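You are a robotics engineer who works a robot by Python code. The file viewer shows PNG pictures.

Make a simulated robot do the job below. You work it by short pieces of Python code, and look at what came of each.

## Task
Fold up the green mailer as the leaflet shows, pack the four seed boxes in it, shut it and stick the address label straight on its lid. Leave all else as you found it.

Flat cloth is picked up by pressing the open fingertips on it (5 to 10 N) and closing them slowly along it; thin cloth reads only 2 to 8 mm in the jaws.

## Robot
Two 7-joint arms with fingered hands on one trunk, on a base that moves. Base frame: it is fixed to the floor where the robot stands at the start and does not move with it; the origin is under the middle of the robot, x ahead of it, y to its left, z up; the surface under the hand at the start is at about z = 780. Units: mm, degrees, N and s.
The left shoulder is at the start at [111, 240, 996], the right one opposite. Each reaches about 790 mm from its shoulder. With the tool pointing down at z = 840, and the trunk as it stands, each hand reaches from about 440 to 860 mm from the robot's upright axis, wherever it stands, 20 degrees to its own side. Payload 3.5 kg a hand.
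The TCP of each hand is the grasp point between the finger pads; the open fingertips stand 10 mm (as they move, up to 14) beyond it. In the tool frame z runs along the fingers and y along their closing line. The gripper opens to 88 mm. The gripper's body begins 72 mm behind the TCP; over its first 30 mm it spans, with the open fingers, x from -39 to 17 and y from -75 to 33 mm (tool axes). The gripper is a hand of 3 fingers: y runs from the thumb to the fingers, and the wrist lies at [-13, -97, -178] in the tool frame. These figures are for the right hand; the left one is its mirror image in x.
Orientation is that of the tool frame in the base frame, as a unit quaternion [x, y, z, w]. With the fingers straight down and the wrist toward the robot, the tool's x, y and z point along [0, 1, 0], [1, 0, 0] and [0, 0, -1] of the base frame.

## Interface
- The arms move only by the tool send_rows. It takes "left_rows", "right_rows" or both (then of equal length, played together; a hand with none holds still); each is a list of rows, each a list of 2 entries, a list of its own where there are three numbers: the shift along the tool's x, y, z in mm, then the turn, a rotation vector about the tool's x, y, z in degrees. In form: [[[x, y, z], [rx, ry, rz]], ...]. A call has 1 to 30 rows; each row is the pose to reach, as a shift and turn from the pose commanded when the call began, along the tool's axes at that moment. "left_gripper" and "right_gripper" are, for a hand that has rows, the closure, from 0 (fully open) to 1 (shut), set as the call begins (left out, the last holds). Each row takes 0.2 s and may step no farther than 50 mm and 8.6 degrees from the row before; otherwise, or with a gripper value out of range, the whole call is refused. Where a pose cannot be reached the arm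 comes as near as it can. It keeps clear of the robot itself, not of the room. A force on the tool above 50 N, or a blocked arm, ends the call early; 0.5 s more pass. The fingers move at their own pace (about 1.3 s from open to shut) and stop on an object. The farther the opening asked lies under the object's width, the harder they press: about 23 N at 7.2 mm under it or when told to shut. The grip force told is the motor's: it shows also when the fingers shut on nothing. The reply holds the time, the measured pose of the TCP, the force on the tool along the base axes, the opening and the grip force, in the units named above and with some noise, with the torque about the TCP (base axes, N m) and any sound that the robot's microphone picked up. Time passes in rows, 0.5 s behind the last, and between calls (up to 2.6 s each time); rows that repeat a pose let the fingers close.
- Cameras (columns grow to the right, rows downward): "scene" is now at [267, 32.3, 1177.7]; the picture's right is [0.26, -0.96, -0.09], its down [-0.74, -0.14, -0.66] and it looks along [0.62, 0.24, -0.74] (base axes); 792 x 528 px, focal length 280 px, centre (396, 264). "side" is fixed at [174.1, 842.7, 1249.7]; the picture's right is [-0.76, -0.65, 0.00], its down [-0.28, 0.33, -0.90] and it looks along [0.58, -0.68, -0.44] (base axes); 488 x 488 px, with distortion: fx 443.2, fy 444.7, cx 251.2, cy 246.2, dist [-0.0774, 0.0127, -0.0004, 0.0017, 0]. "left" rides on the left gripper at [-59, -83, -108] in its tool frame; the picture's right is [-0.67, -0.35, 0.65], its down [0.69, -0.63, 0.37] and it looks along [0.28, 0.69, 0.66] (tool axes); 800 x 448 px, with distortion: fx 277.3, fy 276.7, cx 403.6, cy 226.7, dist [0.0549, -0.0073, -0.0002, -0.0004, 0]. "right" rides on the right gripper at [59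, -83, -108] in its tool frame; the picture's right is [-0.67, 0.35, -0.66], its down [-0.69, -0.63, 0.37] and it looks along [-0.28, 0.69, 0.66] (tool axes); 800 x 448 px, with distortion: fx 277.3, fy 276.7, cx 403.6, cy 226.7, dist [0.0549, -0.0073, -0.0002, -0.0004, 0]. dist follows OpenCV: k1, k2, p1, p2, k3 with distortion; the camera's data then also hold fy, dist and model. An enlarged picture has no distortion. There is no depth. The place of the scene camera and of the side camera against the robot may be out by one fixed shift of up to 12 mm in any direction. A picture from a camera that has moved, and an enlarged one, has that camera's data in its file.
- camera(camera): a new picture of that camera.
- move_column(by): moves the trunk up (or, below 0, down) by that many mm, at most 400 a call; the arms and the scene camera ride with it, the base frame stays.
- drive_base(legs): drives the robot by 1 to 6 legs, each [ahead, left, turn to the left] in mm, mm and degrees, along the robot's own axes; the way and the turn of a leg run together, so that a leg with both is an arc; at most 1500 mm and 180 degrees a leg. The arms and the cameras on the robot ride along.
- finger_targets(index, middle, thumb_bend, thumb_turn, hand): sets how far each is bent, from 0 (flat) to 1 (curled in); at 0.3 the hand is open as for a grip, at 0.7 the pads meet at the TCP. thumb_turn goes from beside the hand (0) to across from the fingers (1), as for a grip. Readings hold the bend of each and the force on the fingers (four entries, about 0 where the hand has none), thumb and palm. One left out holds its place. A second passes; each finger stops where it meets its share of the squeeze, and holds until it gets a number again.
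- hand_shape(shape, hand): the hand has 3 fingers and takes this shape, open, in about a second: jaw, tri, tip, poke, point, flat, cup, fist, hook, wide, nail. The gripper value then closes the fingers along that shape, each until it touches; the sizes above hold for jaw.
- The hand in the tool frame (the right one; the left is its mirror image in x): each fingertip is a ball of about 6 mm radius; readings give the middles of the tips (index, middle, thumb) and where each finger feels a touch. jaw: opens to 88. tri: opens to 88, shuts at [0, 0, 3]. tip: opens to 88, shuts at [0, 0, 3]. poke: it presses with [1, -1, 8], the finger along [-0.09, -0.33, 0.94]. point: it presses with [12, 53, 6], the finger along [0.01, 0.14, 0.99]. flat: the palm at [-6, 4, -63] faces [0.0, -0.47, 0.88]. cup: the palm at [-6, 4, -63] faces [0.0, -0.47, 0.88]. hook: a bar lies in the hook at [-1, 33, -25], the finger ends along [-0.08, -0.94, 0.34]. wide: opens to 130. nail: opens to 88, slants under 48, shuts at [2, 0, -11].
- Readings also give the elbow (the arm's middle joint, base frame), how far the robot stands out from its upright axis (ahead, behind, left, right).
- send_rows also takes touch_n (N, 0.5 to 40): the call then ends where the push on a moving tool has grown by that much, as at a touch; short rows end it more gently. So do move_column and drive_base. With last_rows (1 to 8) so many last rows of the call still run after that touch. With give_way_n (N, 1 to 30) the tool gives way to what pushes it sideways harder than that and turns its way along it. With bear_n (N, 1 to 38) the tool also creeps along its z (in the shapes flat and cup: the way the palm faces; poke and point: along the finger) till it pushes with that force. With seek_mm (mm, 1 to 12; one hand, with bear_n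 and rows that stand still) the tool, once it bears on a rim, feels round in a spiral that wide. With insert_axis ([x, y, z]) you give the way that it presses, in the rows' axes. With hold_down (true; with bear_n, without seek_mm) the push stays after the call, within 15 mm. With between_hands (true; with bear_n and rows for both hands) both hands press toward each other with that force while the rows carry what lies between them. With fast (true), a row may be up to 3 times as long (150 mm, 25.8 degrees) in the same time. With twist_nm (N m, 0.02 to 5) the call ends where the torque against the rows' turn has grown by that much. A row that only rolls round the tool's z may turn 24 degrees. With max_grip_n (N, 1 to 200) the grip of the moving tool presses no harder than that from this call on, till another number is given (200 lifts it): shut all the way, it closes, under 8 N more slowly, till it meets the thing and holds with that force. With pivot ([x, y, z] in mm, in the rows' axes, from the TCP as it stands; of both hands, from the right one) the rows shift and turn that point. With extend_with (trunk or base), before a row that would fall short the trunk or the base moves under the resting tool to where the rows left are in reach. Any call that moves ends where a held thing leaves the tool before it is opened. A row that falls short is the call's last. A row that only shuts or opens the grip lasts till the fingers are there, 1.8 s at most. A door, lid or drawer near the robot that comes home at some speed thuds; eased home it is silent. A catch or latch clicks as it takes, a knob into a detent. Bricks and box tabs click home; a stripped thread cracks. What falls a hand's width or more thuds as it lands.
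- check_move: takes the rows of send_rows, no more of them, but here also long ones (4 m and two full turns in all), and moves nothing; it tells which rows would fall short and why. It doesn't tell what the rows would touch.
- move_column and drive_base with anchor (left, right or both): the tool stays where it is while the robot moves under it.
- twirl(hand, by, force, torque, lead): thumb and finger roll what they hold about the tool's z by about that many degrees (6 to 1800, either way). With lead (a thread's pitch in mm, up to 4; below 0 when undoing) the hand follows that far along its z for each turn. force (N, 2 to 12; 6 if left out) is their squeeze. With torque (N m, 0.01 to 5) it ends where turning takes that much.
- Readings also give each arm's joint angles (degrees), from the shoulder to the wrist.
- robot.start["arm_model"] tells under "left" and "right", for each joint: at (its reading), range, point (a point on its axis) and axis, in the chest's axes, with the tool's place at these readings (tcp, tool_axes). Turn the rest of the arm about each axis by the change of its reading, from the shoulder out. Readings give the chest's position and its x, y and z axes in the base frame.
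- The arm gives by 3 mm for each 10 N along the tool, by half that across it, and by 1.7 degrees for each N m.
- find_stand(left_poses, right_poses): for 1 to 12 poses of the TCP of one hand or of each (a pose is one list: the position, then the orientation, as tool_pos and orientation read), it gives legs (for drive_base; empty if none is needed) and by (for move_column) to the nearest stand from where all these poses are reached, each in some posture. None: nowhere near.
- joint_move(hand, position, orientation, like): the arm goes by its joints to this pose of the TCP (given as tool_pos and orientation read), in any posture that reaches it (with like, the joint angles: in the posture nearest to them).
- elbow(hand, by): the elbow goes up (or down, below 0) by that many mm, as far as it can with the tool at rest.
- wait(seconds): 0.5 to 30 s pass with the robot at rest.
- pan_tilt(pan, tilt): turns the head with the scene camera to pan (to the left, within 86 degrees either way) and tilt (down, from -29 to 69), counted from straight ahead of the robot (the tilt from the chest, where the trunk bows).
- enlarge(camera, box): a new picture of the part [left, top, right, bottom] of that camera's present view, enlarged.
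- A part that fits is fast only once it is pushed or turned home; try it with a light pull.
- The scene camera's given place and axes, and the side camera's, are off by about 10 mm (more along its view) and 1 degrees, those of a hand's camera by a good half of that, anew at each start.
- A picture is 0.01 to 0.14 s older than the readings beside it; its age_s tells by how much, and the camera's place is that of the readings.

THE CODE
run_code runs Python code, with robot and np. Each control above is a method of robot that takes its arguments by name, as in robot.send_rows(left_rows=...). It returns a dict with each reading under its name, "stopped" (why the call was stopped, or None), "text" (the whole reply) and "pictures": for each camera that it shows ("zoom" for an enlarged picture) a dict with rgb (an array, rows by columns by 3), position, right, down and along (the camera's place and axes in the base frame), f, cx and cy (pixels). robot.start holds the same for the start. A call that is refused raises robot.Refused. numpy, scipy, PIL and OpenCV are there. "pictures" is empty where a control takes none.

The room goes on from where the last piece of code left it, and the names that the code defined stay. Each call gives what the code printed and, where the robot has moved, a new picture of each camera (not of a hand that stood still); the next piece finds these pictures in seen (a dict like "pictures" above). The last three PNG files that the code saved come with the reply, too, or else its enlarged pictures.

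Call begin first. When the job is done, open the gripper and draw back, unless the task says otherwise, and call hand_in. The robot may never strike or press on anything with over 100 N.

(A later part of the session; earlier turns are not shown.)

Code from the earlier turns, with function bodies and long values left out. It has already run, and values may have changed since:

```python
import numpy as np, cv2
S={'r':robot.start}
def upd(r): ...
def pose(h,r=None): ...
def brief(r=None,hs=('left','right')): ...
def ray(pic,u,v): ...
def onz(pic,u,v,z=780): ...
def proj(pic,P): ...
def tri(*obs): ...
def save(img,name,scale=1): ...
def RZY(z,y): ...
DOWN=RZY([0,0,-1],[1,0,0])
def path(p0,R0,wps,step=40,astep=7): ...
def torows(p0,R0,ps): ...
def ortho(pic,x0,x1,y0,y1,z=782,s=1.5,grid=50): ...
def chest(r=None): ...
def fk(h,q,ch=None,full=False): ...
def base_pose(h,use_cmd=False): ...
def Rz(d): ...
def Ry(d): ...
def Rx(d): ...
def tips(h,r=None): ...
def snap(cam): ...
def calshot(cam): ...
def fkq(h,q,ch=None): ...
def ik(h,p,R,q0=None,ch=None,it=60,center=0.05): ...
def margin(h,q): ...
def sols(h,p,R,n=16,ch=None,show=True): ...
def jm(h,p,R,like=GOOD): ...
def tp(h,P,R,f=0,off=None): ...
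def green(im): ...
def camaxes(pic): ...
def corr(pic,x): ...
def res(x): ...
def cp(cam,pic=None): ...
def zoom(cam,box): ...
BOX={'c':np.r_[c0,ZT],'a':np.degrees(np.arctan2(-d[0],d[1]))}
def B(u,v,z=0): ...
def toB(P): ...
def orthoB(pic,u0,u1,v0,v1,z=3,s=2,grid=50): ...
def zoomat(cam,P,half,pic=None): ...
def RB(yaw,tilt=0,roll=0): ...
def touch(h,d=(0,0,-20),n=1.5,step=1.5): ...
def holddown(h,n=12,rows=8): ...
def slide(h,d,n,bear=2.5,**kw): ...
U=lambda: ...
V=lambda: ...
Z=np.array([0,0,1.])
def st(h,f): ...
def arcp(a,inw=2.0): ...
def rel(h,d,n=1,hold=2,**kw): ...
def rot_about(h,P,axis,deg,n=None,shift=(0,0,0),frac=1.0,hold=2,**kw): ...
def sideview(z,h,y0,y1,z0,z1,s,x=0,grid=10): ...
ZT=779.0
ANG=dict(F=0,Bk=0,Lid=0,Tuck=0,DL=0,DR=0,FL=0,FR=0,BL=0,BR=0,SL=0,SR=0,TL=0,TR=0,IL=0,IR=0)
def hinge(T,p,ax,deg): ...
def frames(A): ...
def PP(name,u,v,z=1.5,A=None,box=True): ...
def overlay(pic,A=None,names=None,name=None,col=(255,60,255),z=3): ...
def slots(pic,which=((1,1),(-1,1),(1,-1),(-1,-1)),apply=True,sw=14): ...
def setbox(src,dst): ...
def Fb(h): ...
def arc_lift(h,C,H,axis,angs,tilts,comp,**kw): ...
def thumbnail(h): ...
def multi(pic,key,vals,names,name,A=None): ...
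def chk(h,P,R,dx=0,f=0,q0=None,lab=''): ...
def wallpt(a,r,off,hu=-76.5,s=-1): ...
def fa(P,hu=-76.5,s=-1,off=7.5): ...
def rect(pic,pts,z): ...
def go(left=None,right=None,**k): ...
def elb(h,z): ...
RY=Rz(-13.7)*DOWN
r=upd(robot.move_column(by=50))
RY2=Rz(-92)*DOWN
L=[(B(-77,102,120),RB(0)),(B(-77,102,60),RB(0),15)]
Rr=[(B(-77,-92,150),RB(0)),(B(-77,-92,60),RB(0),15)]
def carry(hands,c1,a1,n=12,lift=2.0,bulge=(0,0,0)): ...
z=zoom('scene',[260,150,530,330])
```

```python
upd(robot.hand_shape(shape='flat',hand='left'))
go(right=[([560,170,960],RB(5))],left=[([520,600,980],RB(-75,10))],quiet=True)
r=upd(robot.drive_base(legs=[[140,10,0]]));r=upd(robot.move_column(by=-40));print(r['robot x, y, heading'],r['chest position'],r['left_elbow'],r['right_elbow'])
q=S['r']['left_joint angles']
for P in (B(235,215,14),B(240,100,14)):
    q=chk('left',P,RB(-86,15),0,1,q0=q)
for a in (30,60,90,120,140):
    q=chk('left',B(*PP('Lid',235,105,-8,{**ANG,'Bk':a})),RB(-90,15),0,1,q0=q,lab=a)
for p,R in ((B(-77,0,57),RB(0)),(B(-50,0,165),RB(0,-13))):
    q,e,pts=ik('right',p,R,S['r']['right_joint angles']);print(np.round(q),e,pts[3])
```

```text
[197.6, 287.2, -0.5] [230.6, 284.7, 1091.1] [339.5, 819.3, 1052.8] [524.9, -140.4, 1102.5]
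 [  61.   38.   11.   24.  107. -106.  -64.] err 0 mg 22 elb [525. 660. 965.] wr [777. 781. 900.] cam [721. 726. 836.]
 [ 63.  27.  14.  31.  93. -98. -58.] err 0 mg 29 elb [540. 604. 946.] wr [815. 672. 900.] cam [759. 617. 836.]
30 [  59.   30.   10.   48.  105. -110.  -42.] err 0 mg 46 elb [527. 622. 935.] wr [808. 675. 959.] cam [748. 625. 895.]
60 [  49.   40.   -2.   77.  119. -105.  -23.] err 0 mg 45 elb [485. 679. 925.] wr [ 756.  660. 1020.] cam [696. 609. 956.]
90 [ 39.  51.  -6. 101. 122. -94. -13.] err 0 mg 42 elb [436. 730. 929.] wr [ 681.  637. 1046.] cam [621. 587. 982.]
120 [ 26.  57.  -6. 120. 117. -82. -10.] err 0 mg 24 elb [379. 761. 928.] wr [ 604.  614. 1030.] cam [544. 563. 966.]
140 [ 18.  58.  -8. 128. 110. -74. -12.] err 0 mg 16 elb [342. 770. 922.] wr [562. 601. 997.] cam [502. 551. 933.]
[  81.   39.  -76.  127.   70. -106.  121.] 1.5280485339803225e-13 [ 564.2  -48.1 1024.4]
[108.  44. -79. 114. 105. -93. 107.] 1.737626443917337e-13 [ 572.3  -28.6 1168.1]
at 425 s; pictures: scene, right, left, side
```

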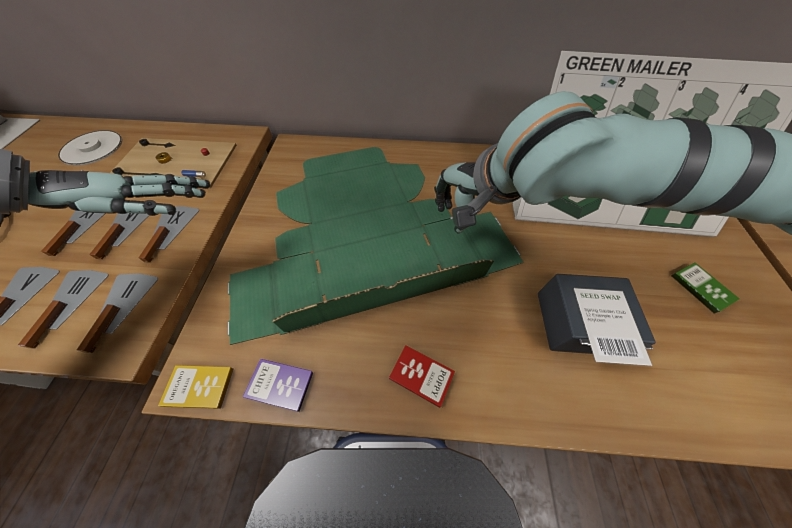

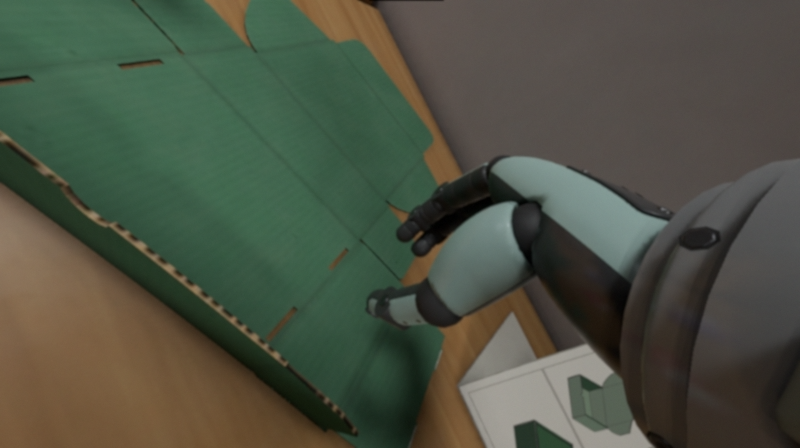

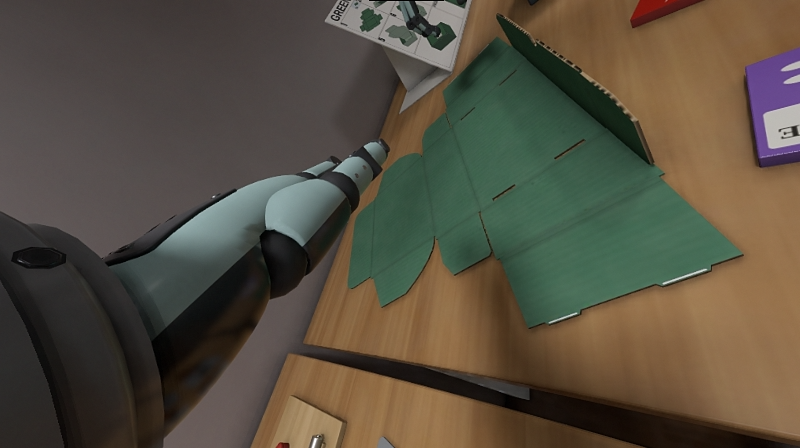

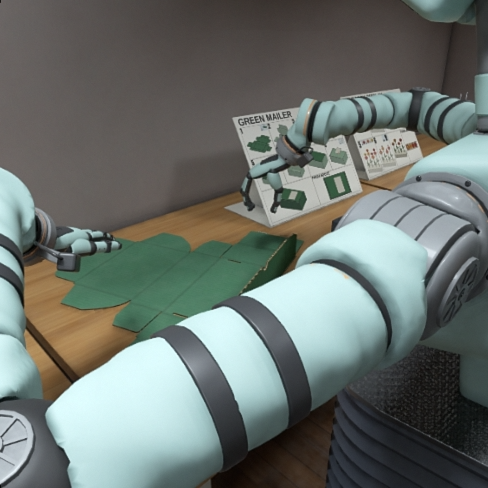

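```python
go(right=[(B(-78,3,125),RB(0))],right_gripper=0.55,quiet=True)
go(right=[(B(-78,3,55),RB(0))],step=15,quiet=True)
go(right=[(None,None)],right_gripper=1.0,max_grip_n=12,hold=6)
PINCH=pose('right')
rot_about('right',B(373,0,0),V(),15.5,n=10,hold=2);st('right',0);print(S['r']['right_elbow'])
RL=RB(-85,15)
go(left=[tp('left',B(232,225,150),RL,1),tp('left',B(232,215,28),RL,1)+(15,)]);print(toB(tips('left')))
zs1=zoom('scene',[200,130,400,263]);zd1=zoom('side',[30,210,170,350]);save(zs1['rgb'],'o1.png');save(zd1['rgb'],'o2.png',2)
```

```text
t 431.3 stopped: None
  right p [614.9, 277.4, 833.8] z [0.0, 0.0, -1.0] y [0.96, 0.29, 0.0] F [0.7, 0.3, 0.0] gap 0.0 g 12.4 ff [11.5, 1.3, 0.0, 0.0, 12.8, 0.1]
right tip [-48.2   3.7 169.9] tcp [-47.6   0.9 172.3] F [1.  0.8 0. ] ff [11.7, 1.7, 0.0, 0.1, 13.0, 0.1] [[1.8, -3.0, 3.0], [-8.9, -2.6, 2.7], [-1.4, -6.2, 1.6]] None
[578.8, -26.4, 1150.2]
t 437.8 stopped: None
  left p [812.2, 643.2, 770.1] z [0.1, -0.24, -0.97] y [0.36, -0.9, 0.26] F [1.0, -1.3, -0.6] gap 80.7 g 0.0 ff [0.0, 0.0, 0.0, 0.0, 0.0, 0.0]
    left off target [ 1.5 -1.1  2.6] 0.1 deg; joints [53.7, 48.5, -17.2, 40.7, 132.1, -94.1, -59.1]
[[214.  221.9  32. ]
 [232.9 213.5  30.6]
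 [186.1 255.8  41.4]]
at 438 s; pictures: scene, right, left, side, o1.png, o2.png
```

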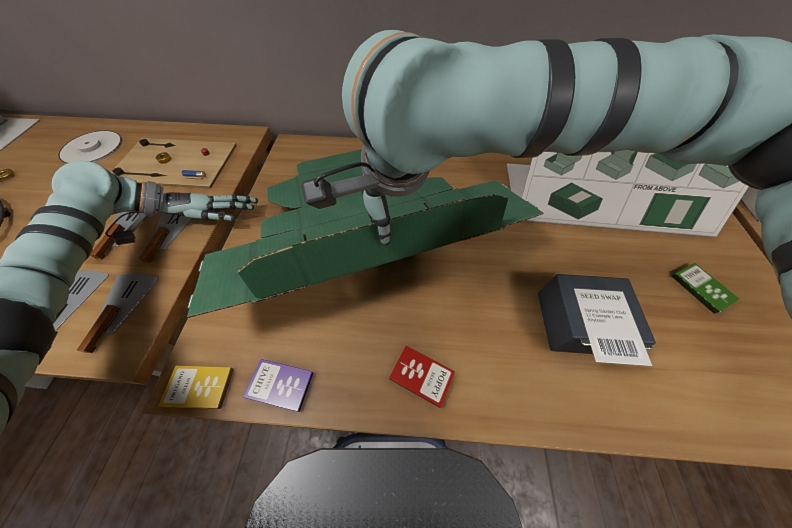

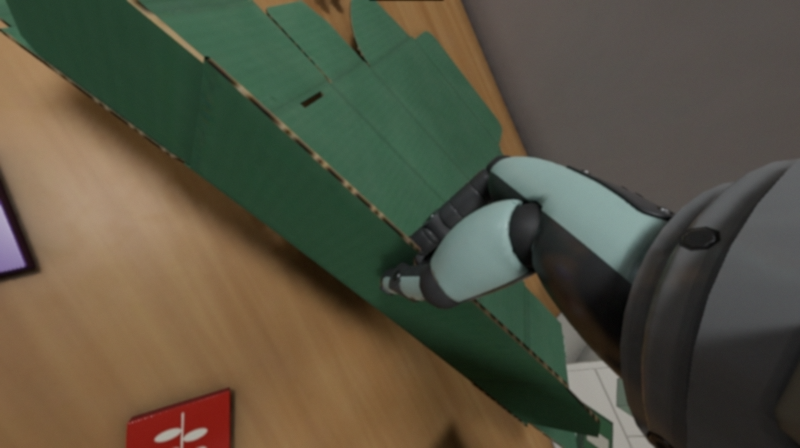

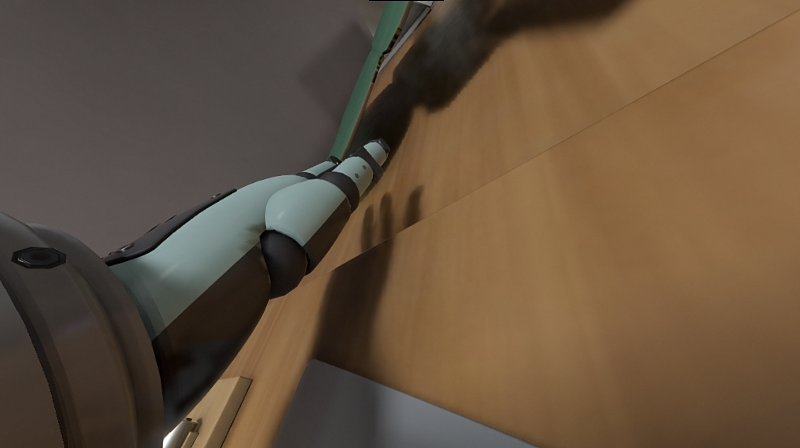

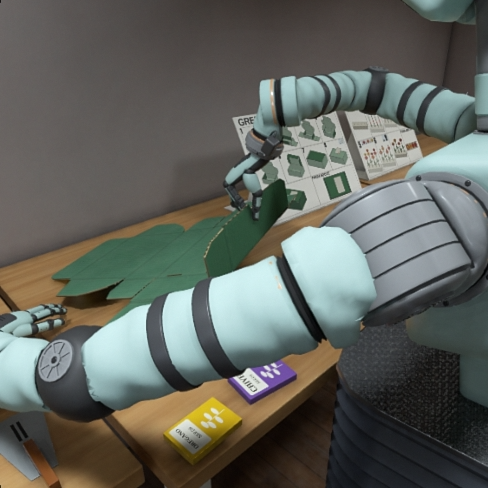

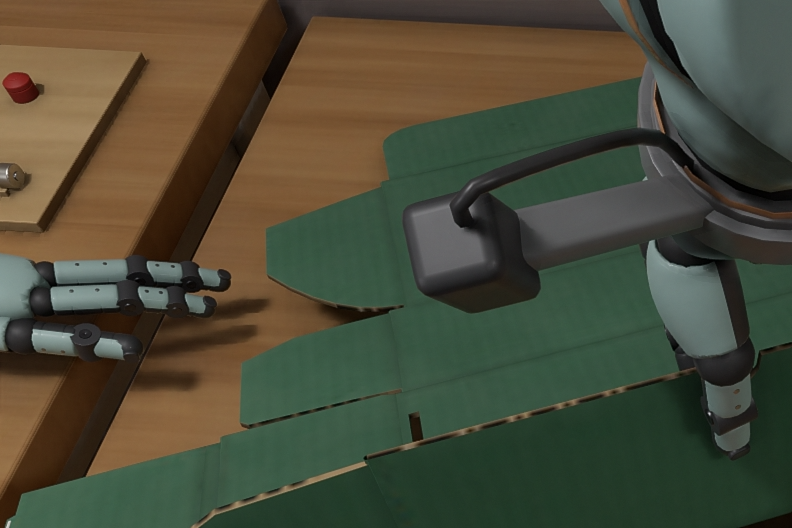

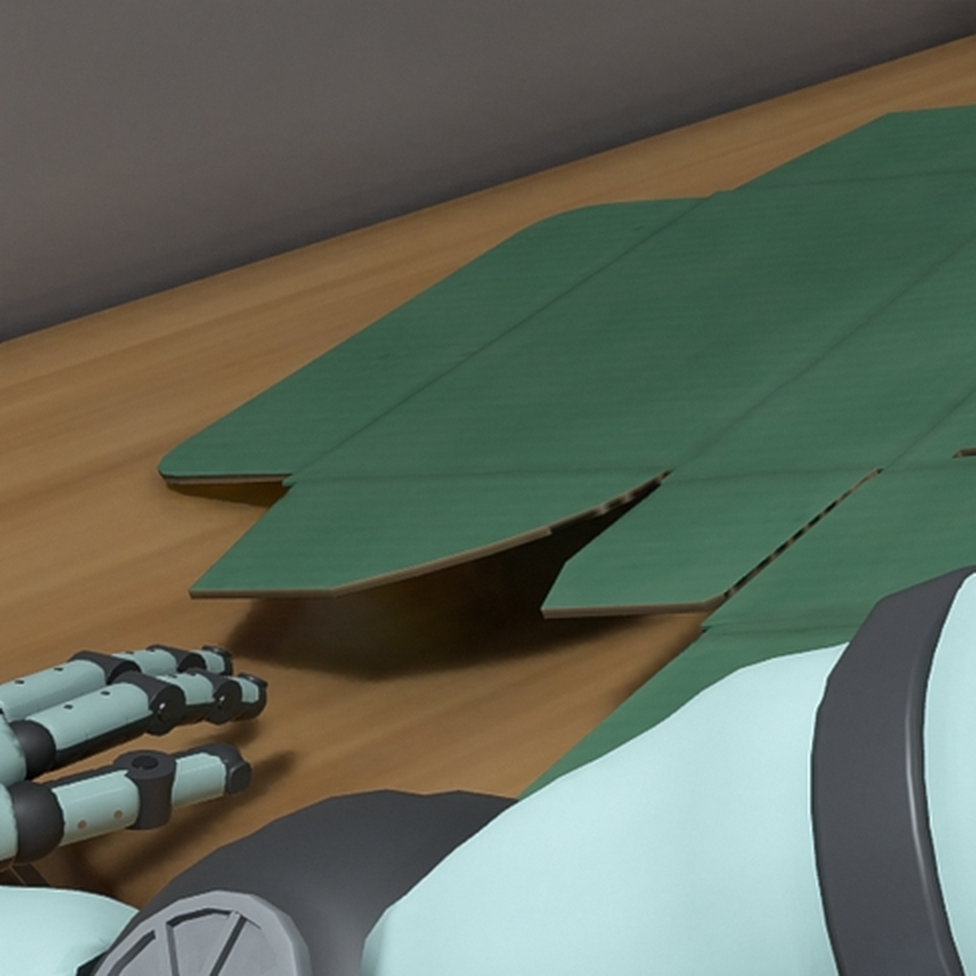

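```python
for n,a,b in (('flap218',(267,275),(335,588)),('flap272',(267,229),(190,591)),('lidcorner',(381,181),(285,482)),('ear136',(243,362),(543,608))):
    p,e=tri((zs1,*a),(zd1,b[0]/2,b[1]/2));print(n,toB(p),e)
print(tri((cp('scene'),159,279),(cp('side',robot.start['pictures']['side']),40,406)))
p,R=pose('left');print('cam',p+R.apply([-59,-83,-108]),toB(p+R.apply([-59,-83,-108])))
```

```text
flap218 [213.1 185.9  41.7] [0.1 0.1]
flap272 [265.4 187.5  28. ] [0.2 0.2]
lidcorner [297.1 122.1  19.8] [0.6 0.6]
ear136 [133.8 194.6  62. ] [0.4 0.4]
(array([660.6, 702.8, 798.8]), array([0.4, 0.4]))
cam [717.4 721.9 852.9] [149.1 397.2  73.9]
at 438 s; pictures: none, as the robot has not moved
```

```python
rot_about('right',B(373,0,0),V(),5.5,n=4,hold=1);st('right',0)
RL=RB(-85,11)
go(left=[tp('left',B(240,195,22),RL,1),tp('left',B(240,178,13),RL,1),tp('left',B(242,132,11.5),RL,1)],step=8,hold=2);print(toB(tips('left')),S['r'].get('left_touch'))
p,R=pose('left');print('cam',p+R.apply([-59,-83,-108]),toB(p+R.apply([-59,-83,-108])))
zs1=zoom('scene',[200,130,400,263]);zd1=zoom('side',[30,210,170,350]);save(zs1['rgb'],'o1.png');save(zd1['rgb'],'o2.png',2)
```

```text
right tip [-27.7   4.1 210.1] tcp [-26.9   1.4 212.4] F [0.2 0.9 0.2] ff [11.7, 2.1, 0.1, 0.1, 13.2, 0.0] [[1.6, -3.0, 2.4], [-8.1, -2.3, 2.9], [-1.0, -5.9, 2.3]] None
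t 442.1 stopped: None
  left p [843.3, 570.5, 756.1] z [0.07, -0.17, -0.98] y [0.36, -0.91, 0.19] F [0.6, 0.6, 0.6] gap 80.7 g 0.1 ff [0.0, 0.1, 0.1, 0.0, 0.0, 0.1]
[[223.1 140.6  12.8]
 [241.9 132.3  10.6]
 [195.2 173.7  24.6]] None
cam [750.6 643.4 846.3] [158.3 312.4  67.3]
at 442 s; pictures: scene, right, left, side, o1.png, o2.png
```

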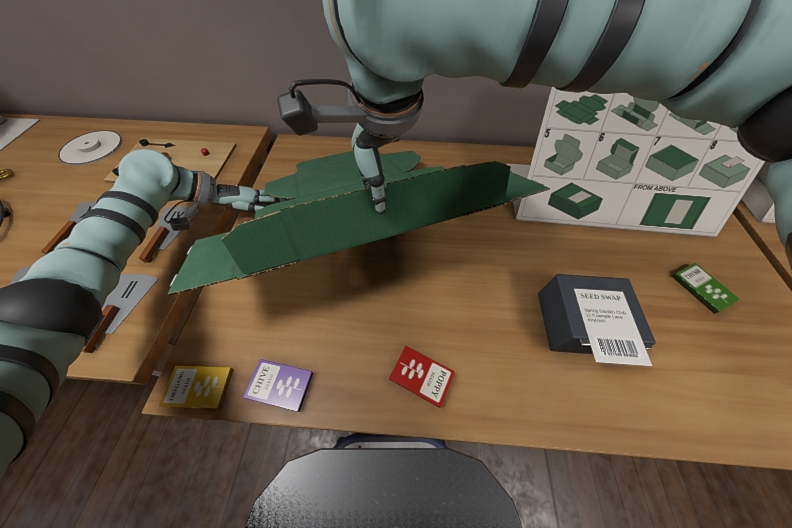

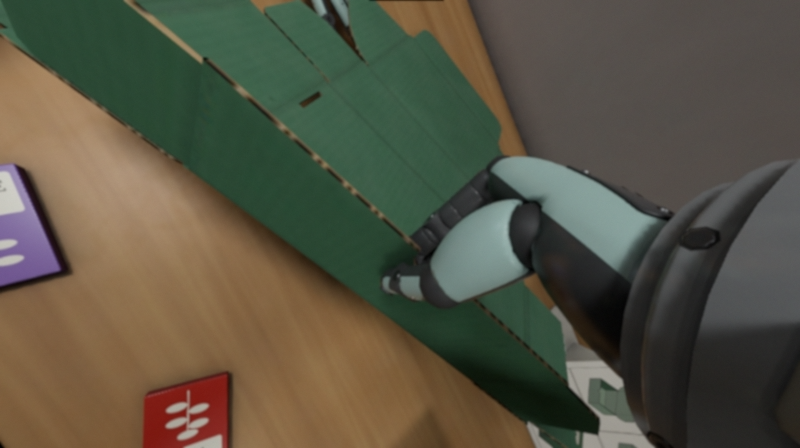

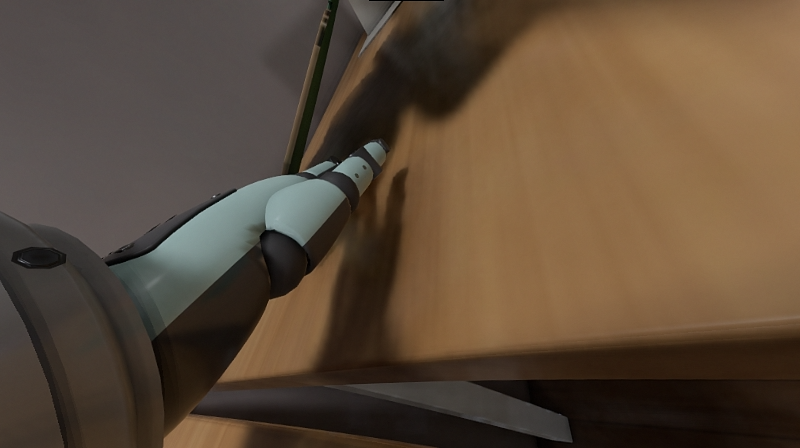

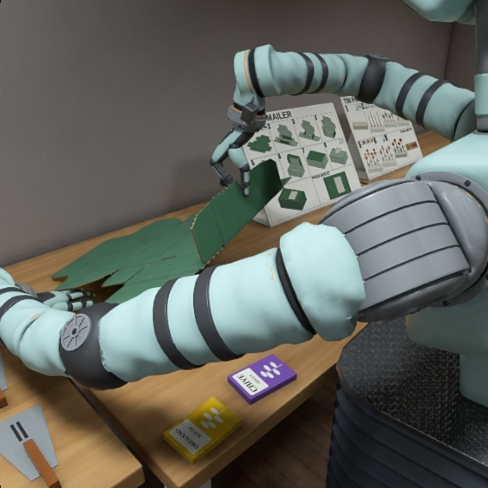

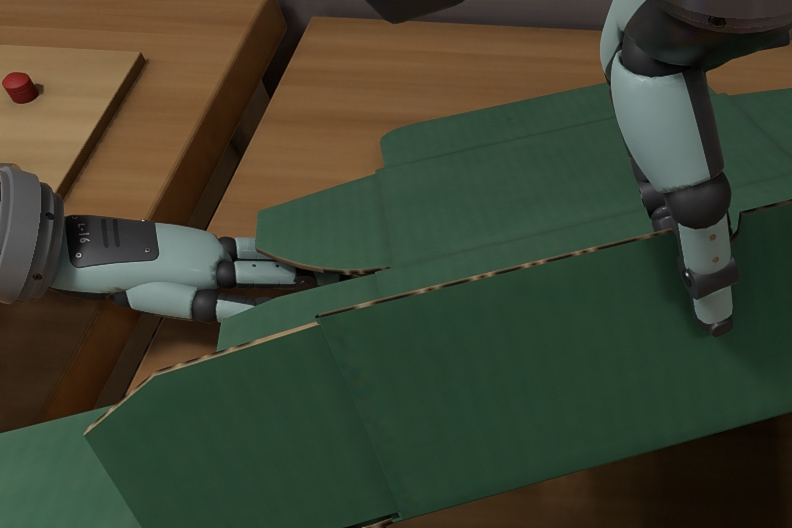

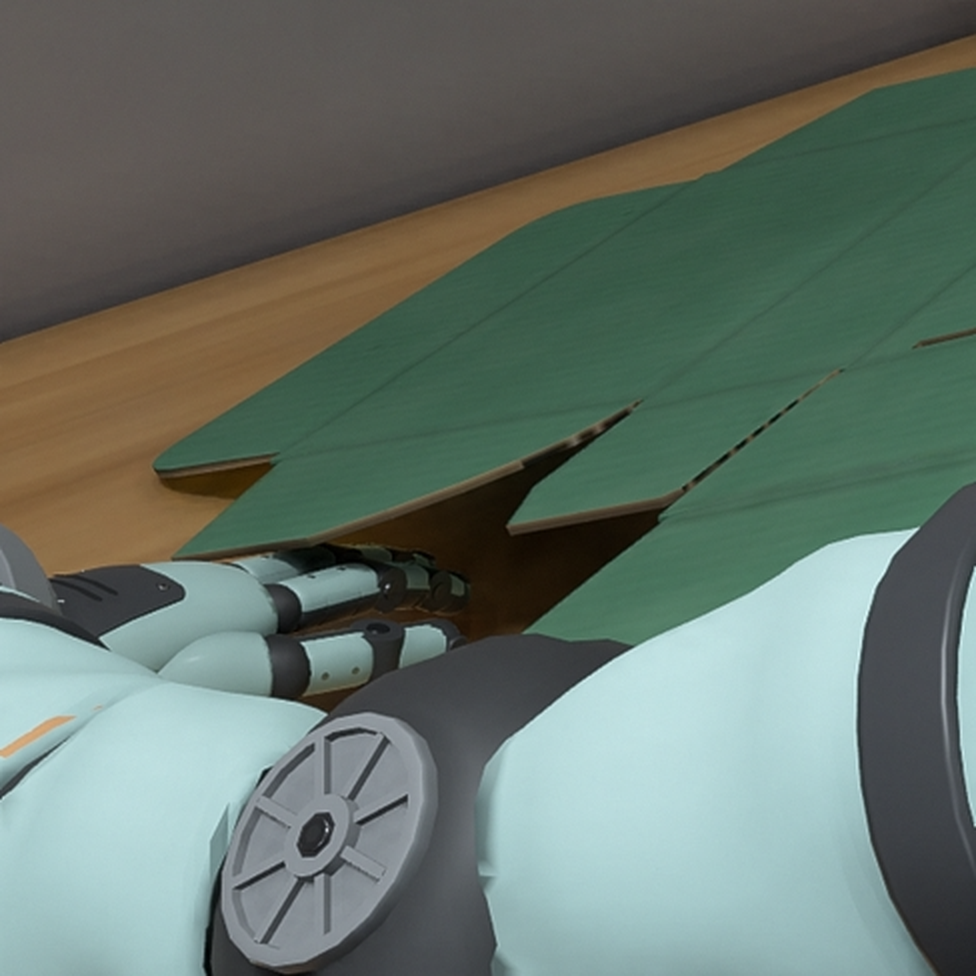

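```python
rot_about('right',B(373,0,0),V(),-14,n=9,hold=0);st('right',0);st('left',1)
go(right=[(PINCH[0]+Z*2,PINCH[1])],step=6,hold=2);st('left',1)
zs1=zoom('scene',[200,130,560,370]);overlay(zs1,name='o1.png')
```

```text
right tip [-68.2   3.5 107.5] tcp [-67.9   0.8 110. ] F [ 0.5  0.4 -0.4] ff [12.1, 1.5, 0.0, 0.0, 13.0, 0.0] [[2.1, -3.3, 3.0], [-8.4, -1.4, 2.9], [-1.2, -6.5, 1.5]] None
left tip [241.9 132.2  10.7] tcp [226.  215.8 -22.8] F [-0.4 -0.8  0. ] ff [0.1, 0.3, 0.0, 0.0, 0.0, 0.1] None None
t 447.2 stopped: None
  right p [613.9, 278.2, 835.0] z [0.0, 0.01, -1.0] y [0.96, 0.29, 0.01] F [0.2, 0.3, 0.3] gap 0.0 g 12.0 ff [12.0, 1.8, 0.0, 0.0, 13.2, 0.0]
left tip [241.7 134.2   7. ] tcp [225.8 215.8 -22.9] F [-0.3 -0.5 -0.2] ff [0.5, 0.2, 0.0, 0.0, 0.1, 0.0] [[-9.9, 46.8, -54.7], None, None] None
at 447 s; pictures: scene, right, left, side, o1.png
```

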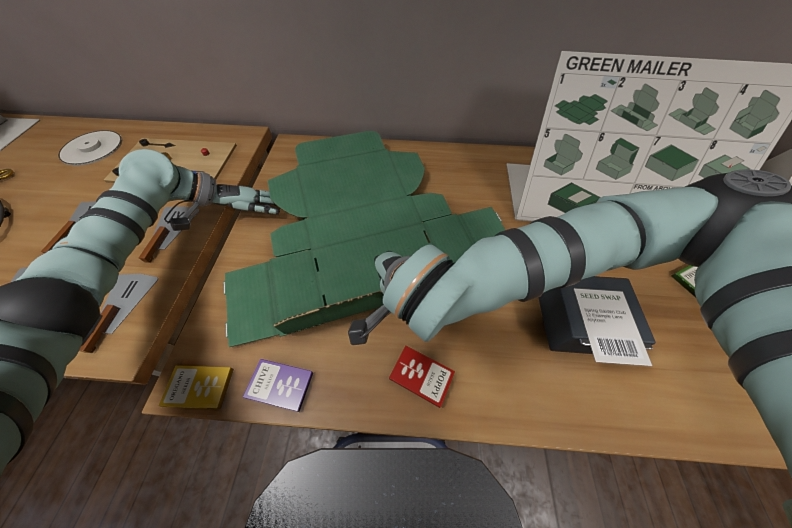

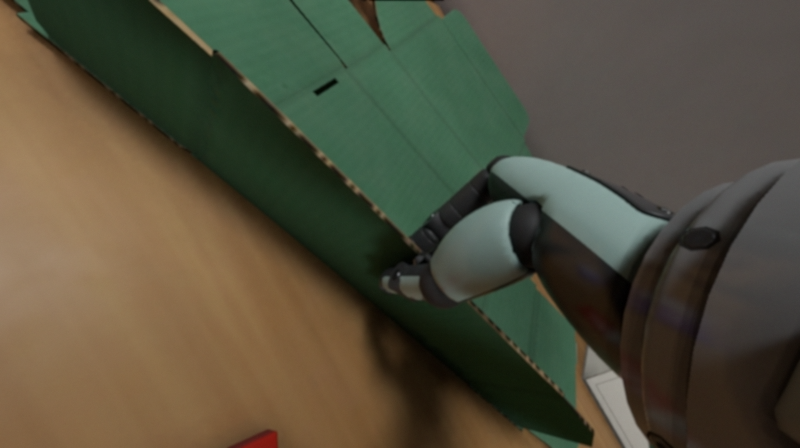

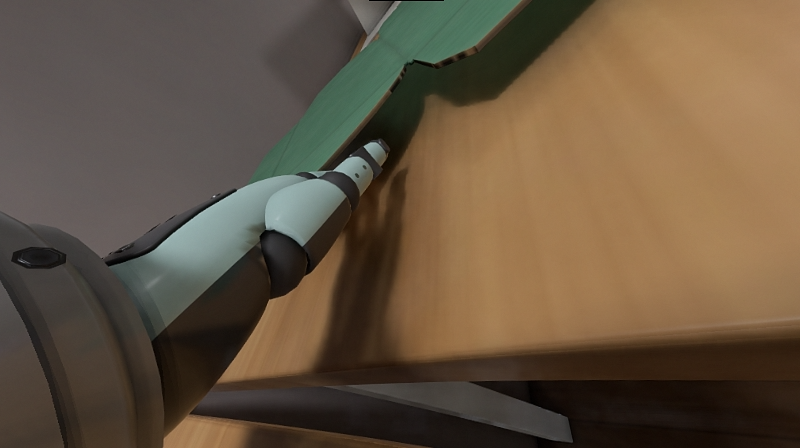

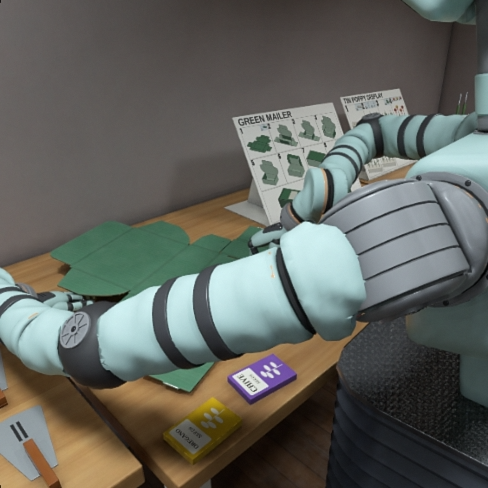

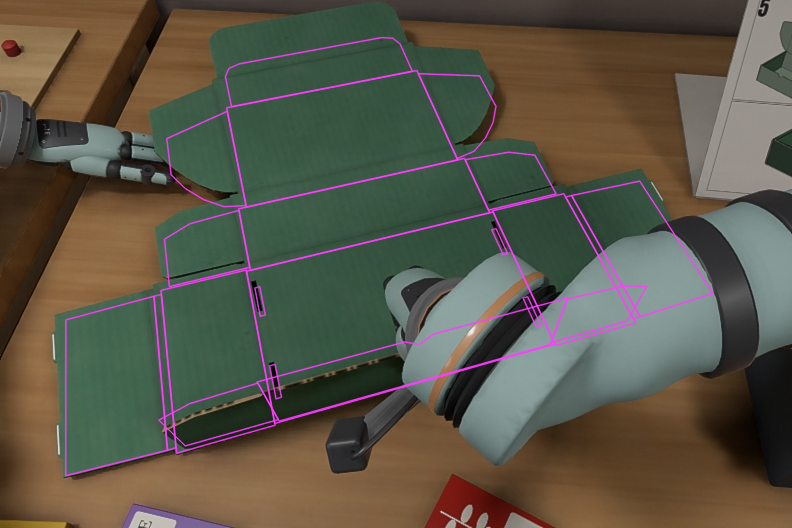

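```python
rel('left',[0,0,5],n=2,hold=0)
go(right=[(None,None)],right_gripper=0.55,hold=4,quiet=True)
go(right=[(pose('right')[0]+Z*65,None)],step=20,quiet=True)
RR=RB(62,5)
go(right=[(B(-22,-65,130),RR)],quiet=True)
upd(robot.hand_shape(shape='poke',hand='right'));upd(robot.wait(seconds=.5));print(S['r']['right_fingertips'],S['r']['right_elbow'])
go(right=[tp('right',B(-22,-65,28),RR)],step=20,quiet=True)
go(right=[tp('right',B(-22,-65,5),RR)],step=2,touch_n=9);st('right',0)
holddown('right',22);st('right',0);st('left',1)
zs1=zoom('scene',[200,130,560,370]);slots(zs1,which=((1,1),(-1,1),(1,-1)));overlay(zs1,{'Bk':12,'Lid':5},name='o1.png')
```

```text
[[2.0, 0.6, 2.4], [-8.1, -2.9, -39.2], [5.4, -2.8, -34.6]] [529.6, -133.1, 1069.2]
t 461.0 stopped: stopped in row 13 (right hand): the force on the tool changed by as much as was asked; the commanded pose now lies on the row's line, as far along as the tool got
  right p [688.0, 229.8, 792.4] z [0.02, 0.08, -1.0] y [0.19, 0.98, 0.08] F [1.8, 0.7, 3.7] gap 0.1 g 0.1 ff [3.0, 0.0, 0.1, 0.0, 0.0, 0.1]
    right off target [-0.2  0.5  6.5] 0.3 deg; joints [67.5, 50.9, -64.0, 101.5, 100.7, -52.9, -9.8]
right tip [-23.1 -66.1  11.5] tcp [-20.9 -65.6  13.4] F [1.9 0.2 3.7] ff [3.0, 0.0, 0.1, 0.0, 0.0, 0.1] [[4.7, 2.4, 8.0], None, None] stopped in row 13 (right hand): the force on the tool change
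t 463.0 stopped: None
  right p [688.5, 228.4, 792.0] z [0.02, 0.09, -1.0] y [0.19, 0.98, 0.09] F [-0.8, 0.4, 22.0] gap 0.1 g 0.0 ff [21.7, 0.1, 0.0, 0.0, 0.0, 0.0]
right tip [-23.2 -66.9  10.7] tcp [-20.8 -67.1  13. ] F [-0.7  0.6 22. ] ff [21.7, 0.1, 0.0, 0.0, 0.0, 0.0] [[4.6, 2.6, 9.4], None, None] None
left tip [240.9 134.1  10.5] tcp [224.1 216.5 -18.9] F [-0.4  1.  -0.6] ff [1.5, 0.0, 0.0, 0.1, 0.0, 0.1] [[-10.6, 56.3, -52.7], None, None] None
(1, 1) 0.98 [-1.3 -3.3]; (-1, 1) 0.52 [ 6.3 -3.3]; (1, -1) 0.35 [8.  1.7];
at 463 s; pictures: scene, right, left, side, o1.png
```

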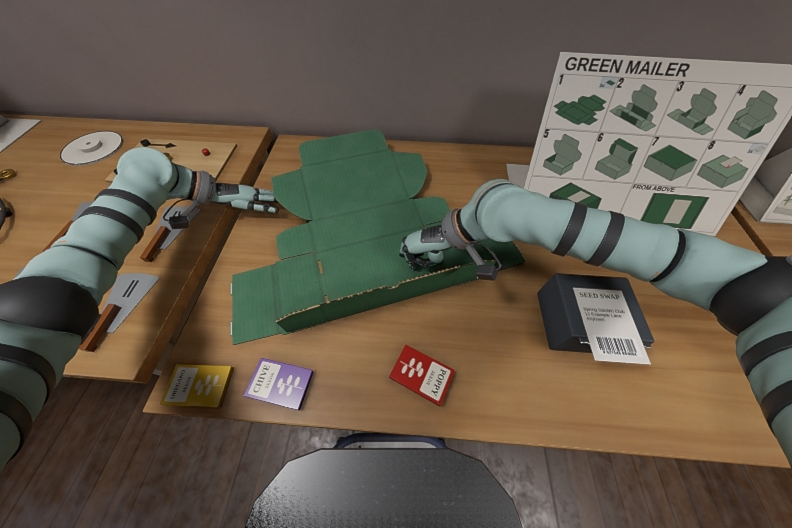

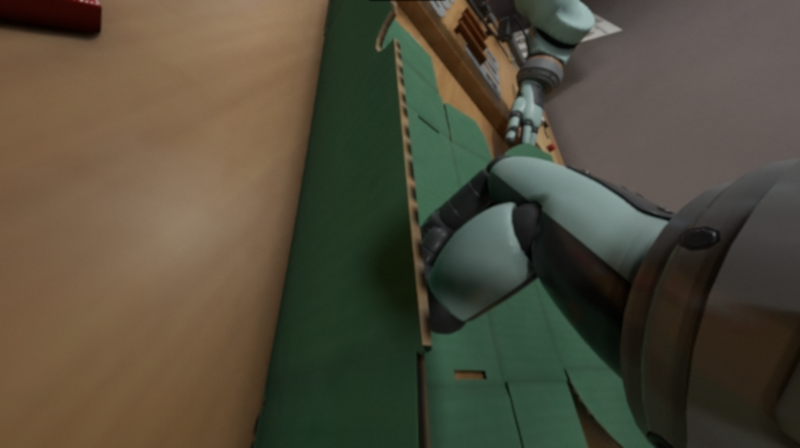

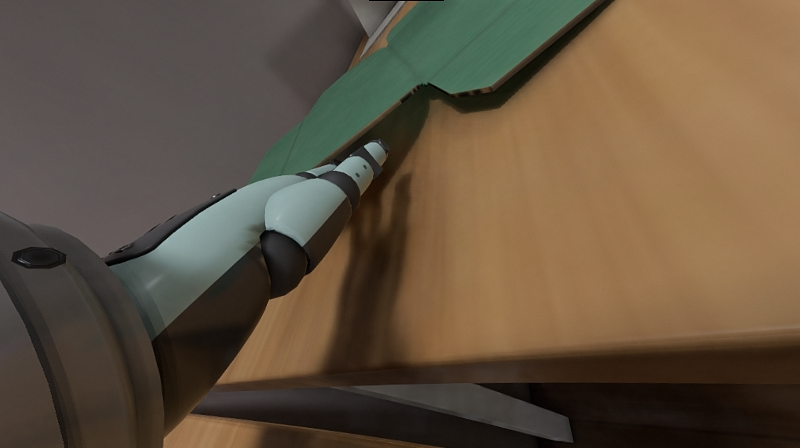

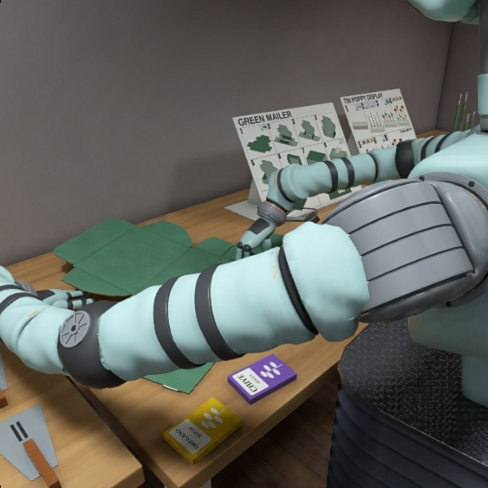

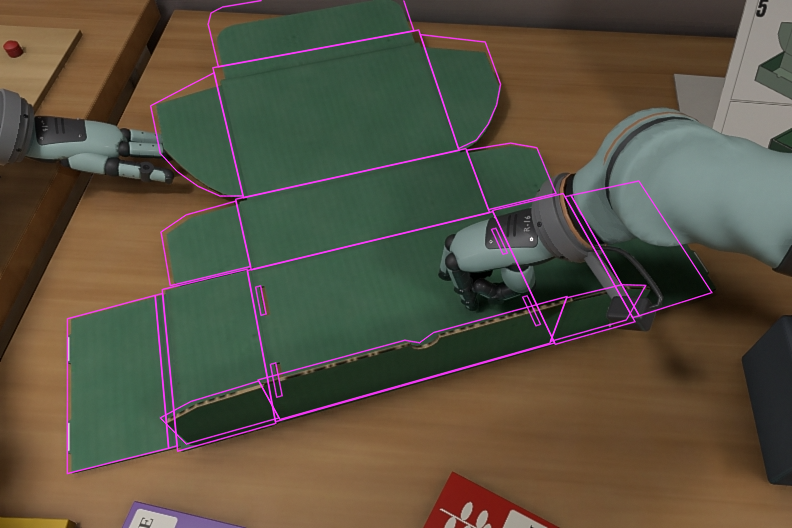

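```python
BOX['c']=B(-1.3,-3.3,0)
def lidpt(th,r,off,v):
    t=np.radians(th);return B(76.5+r*np.cos(t)+off*np.sin(t),v,1.5+r*np.sin(t)-off*np.cos(t))
RL=RB(-87,14)
go(left=[tp('left',B(246,110,14),RL,1)],step=5,quiet=True);st('left',1)
for th in (22,30,38):
    go(left=[tp('left',lidpt(th,172,32,106),RL,1)],step=6,quiet=True,hold=1);print(th,end=' ');st('left',1)
zs1=zoom('scene',[200,60,560,300]);overlay(zs1,{'Bk':32,'Lid':10},name='o1.png')
```

```text
left tip [246.  109.5  14.4] tcp [231.9 190.7 -19.4] F [ 0.1  1.1 -1. ] ff [2.1, 0.0, 0.0, 0.0, 0.0, 0.0] [[-11.0, 59.5, -51.0], None, None] None
22 left tip [248.1 105.6  37.4] tcp [234.1 186.9   3.7] F [ 1.9  1.4 -1.6] ff [0.7, 0.1, 0.0, 0.0, 1.1, 0.1] [[-12.6, 32.2, -68.8], None, [-37.3, 51.0, -41.9]] None
30 left tip [240.1 108.2  58.4] tcp [226.9 188.   25.2] F [ 0.6  1.9 -3.8] ff [0.1, 0.0, 0.0, 0.0, 3.2, 0.0] [None, None, [-40.5, 53.2, -40.2]] None
38 left tip [231.6 106.7  80.4] tcp [218.7 186.5  47.7] F [ 0.5  1.2 -2.2] ff [0.1, 0.0, 0.1, 0.1, 2.6, 0.0] [None, None, [-40.3, 54.6, -41.7]] None
at 469 s; pictures: scene, left, side, o1.png
```

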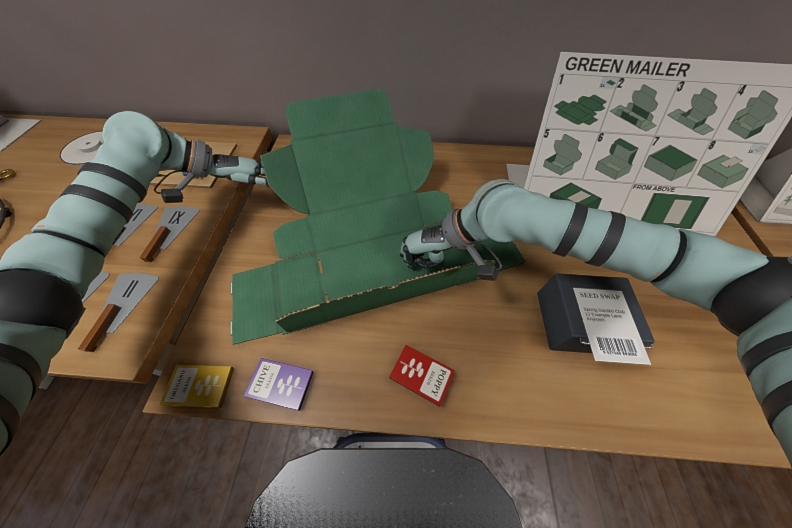

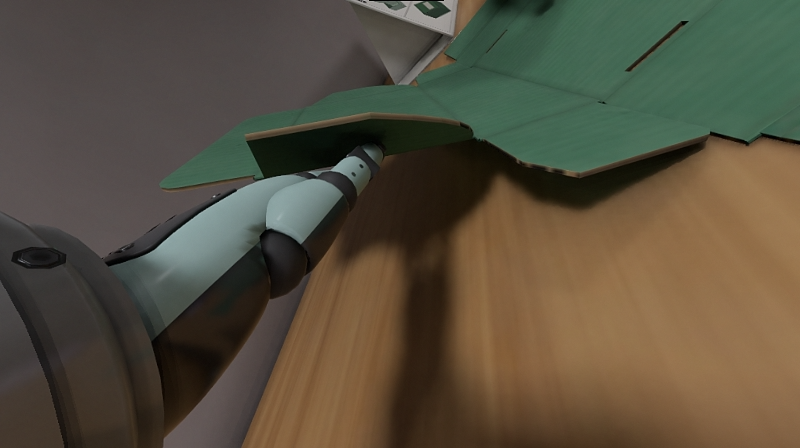

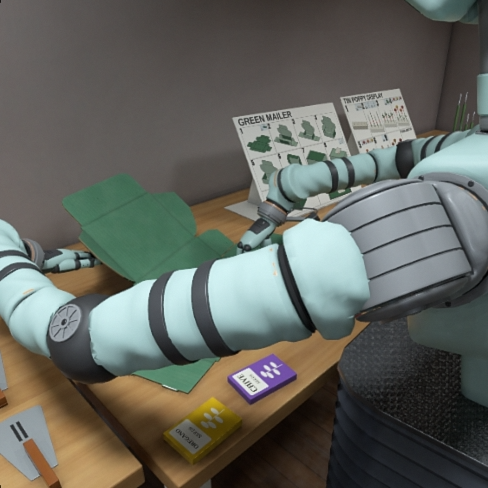

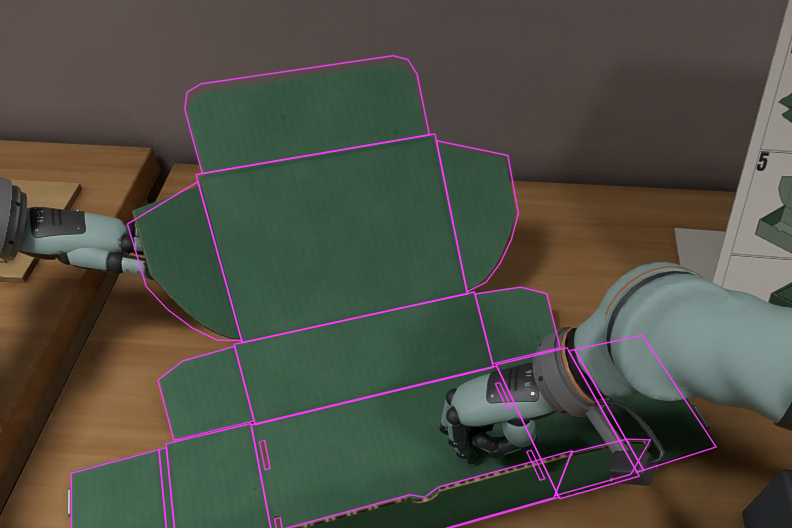

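```python
def polar(h,f,hu=76.5):
    t=toB(tips(h)[f]);return round(np.hypot(t[0]-hu,t[2]-1.5),1),round(np.degrees(np.arctan2(t[2]-1.5,t[0]-hu)),1),round(t[1],1)
print(polar('left',2))
THUMB=np.array(S['r']['left_fingertips'][2])
for th in (50,62,74,86,96):
    go(left=[tp('left',lidpt(th-6,135,0,134),RL,off=THUMB),tp('left',lidpt(th,135,0,134),RL,off=THUMB)],step=8,quiet=True,hold=1);print(th,polar('left',2),end=' ');st('left',2)
st('right',0)
zs1=zoom('scene',[180,30,600,310]);overlay(zs1,{'Bk':92,'Lid':10},name='o1.png')
```

```text
(np.float64(147.6), np.float64(41.2), np.float64(148.1))
50 (np.float64(133.3), np.float64(50.5), np.float64(135.8)) left tip [161.2 135.8 104.4] tcp [193.6 174.1  55.1] F [ 1.5  0.8 -1.1] ff [0.0, 0.0, 0.0, 0.1, 2.1, 0.0] [None, None, [-39.8, 52.6, -39.7]] None
62 (np.float64(139.1), np.float64(59.7), np.float64(132.6)) left tip [146.7 132.6 121.7] tcp [173.6 171.4  70.7] F [ 1.1  3.  -1.9] ff [1.4, 0.1, 0.1, 0.0, 2.0, 0.0] [[-15.4, 79.2, -24.7], None, [-35.1, 54.8, -41.6]] None
74 (np.float64(133.6), np.float64(71.7), np.float64(134.0)) left tip [118.5 134.  128.3] tcp [144.3 173.6  79.3] F [ 1.6  1.3 -0.9] ff [0.0, 0.0, 0.0, 0.0, 2.0, 0.0] [None, None, [-34.0, 54.6, -40.0]] None
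86 (np.float64(137.1), np.float64(84.0), np.float64(133.1)) left tip [ 90.8 133.1 137.9] tcp [115.8 171.9  86.7] F [ 2.3  1.  -0.8] ff [0.7, 0.1, 0.1, 0.0, 2.1, 0.1] [[-15.5, 80.0, -22.4], None, [-33.0, 55.0, -40.2]] None
96 (np.float64(132.4), np.float64(93.7), np.float64(134.0)) left tip [ 67.9 134.  133.6] tcp [ 93.7 173.6  84.6] F [1.7 0.6 0.1] ff [0.6, 0.1, 0.0, 0.1, 1.7, 0.0] [[-15.2, 79.7, -19.6], None, [-33.8, 54.9, -40.0]] None
right tip [-28.3 -70.6  10. ] tcp [-20.  -64.2   8.8] F [-1.1 -0.2 24.2] ff [23.9, 0.0, 0.0, 0.1, 0.1, 0.0] [[5.8, -8.2, 5.5], None, None] None
at 477 s; pictures: scene, left, side, o1.png
```

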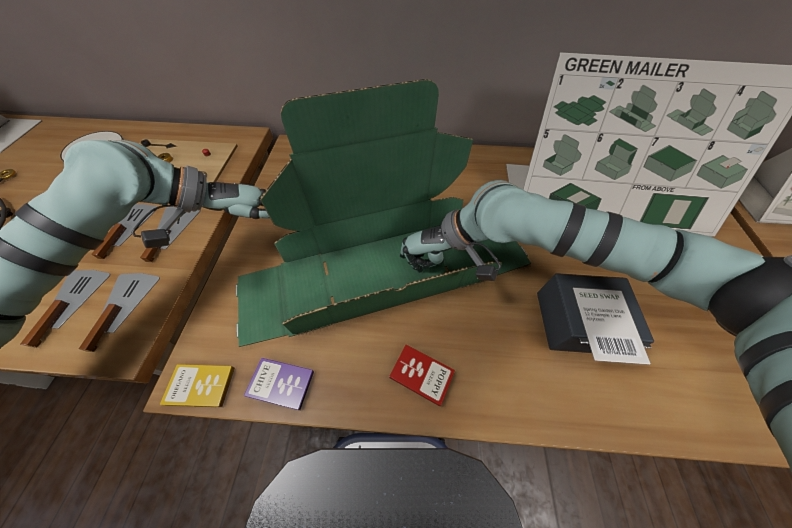

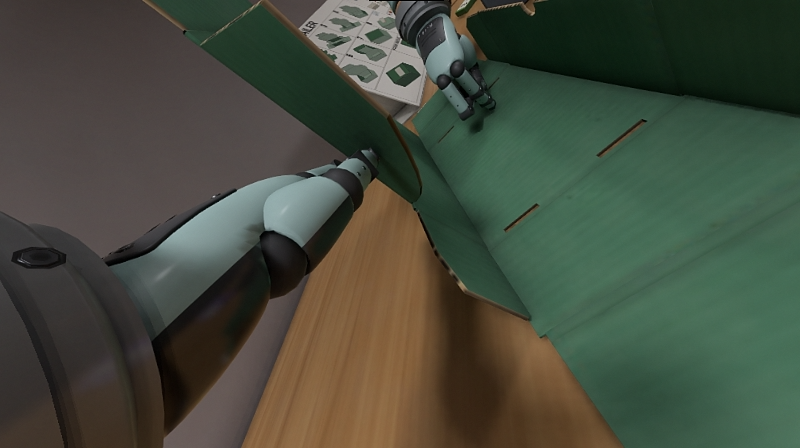

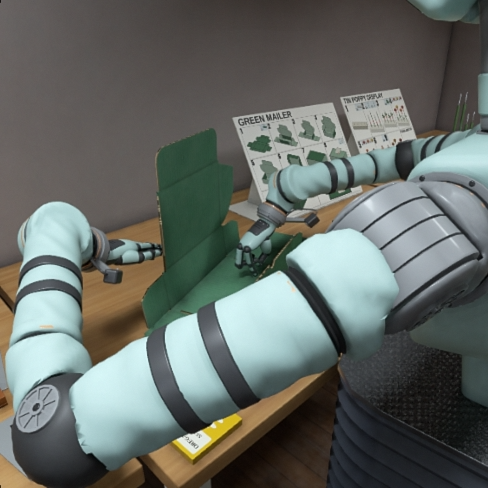

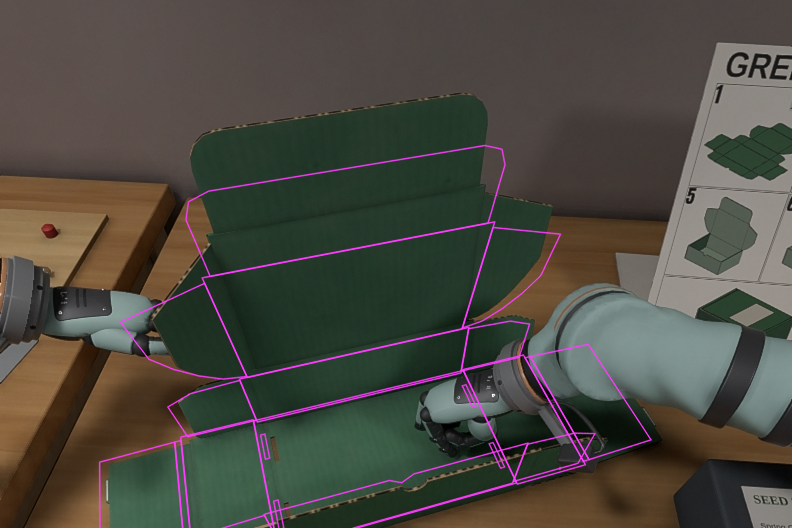

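```python
go(left=[tp('left',lidpt(th,135,0,132),RL,off=THUMB) for th in (85,75,65,58)],step=8,quiet=True,hold=1);st('left',2)
go(right=[(pose('right')[0]+Z*40,None),(B(-15,-110,105),RB(60,8)),(B(-22,-205,110),RB(58,12))],step=25,quiet=True);print(S['r']['right_elbow'],S['r']['right_fingertips'])
zs1=zoom('scene',[180,80,600,360]);slots(zs1,which=((1,1),(1,-1)));multi(zs1,'Bk',[45,55,65],['Bk','Lid','BL','BR'],'o1.png')
```

```text
left tip [147.7 132.6 113.3] tcp [180.9 170.2  63.6] F [ 1.1  0.2 -0.2] ff [0.0, 0.0, 0.1, 0.0, 0.6, 0.0] [None, None, [-40.2, 53.1, -40.1]] None
[460.3, -196.0, 1036.1] [[2.0, -0.4, 3.1], [-8.1, -2.9, -39.2], [5.0, -3.3, -34.4]]
(1, 1) 0.97 [-14. -11.]; (1, -1) 0.97 [ -7.3 -10.3]; 
box [682.  280.7 779. ] 18.42 moved [-10.6 -11.8   0. ] 1.68
at 485 s; pictures: scene, right, left, side, o1.png
```

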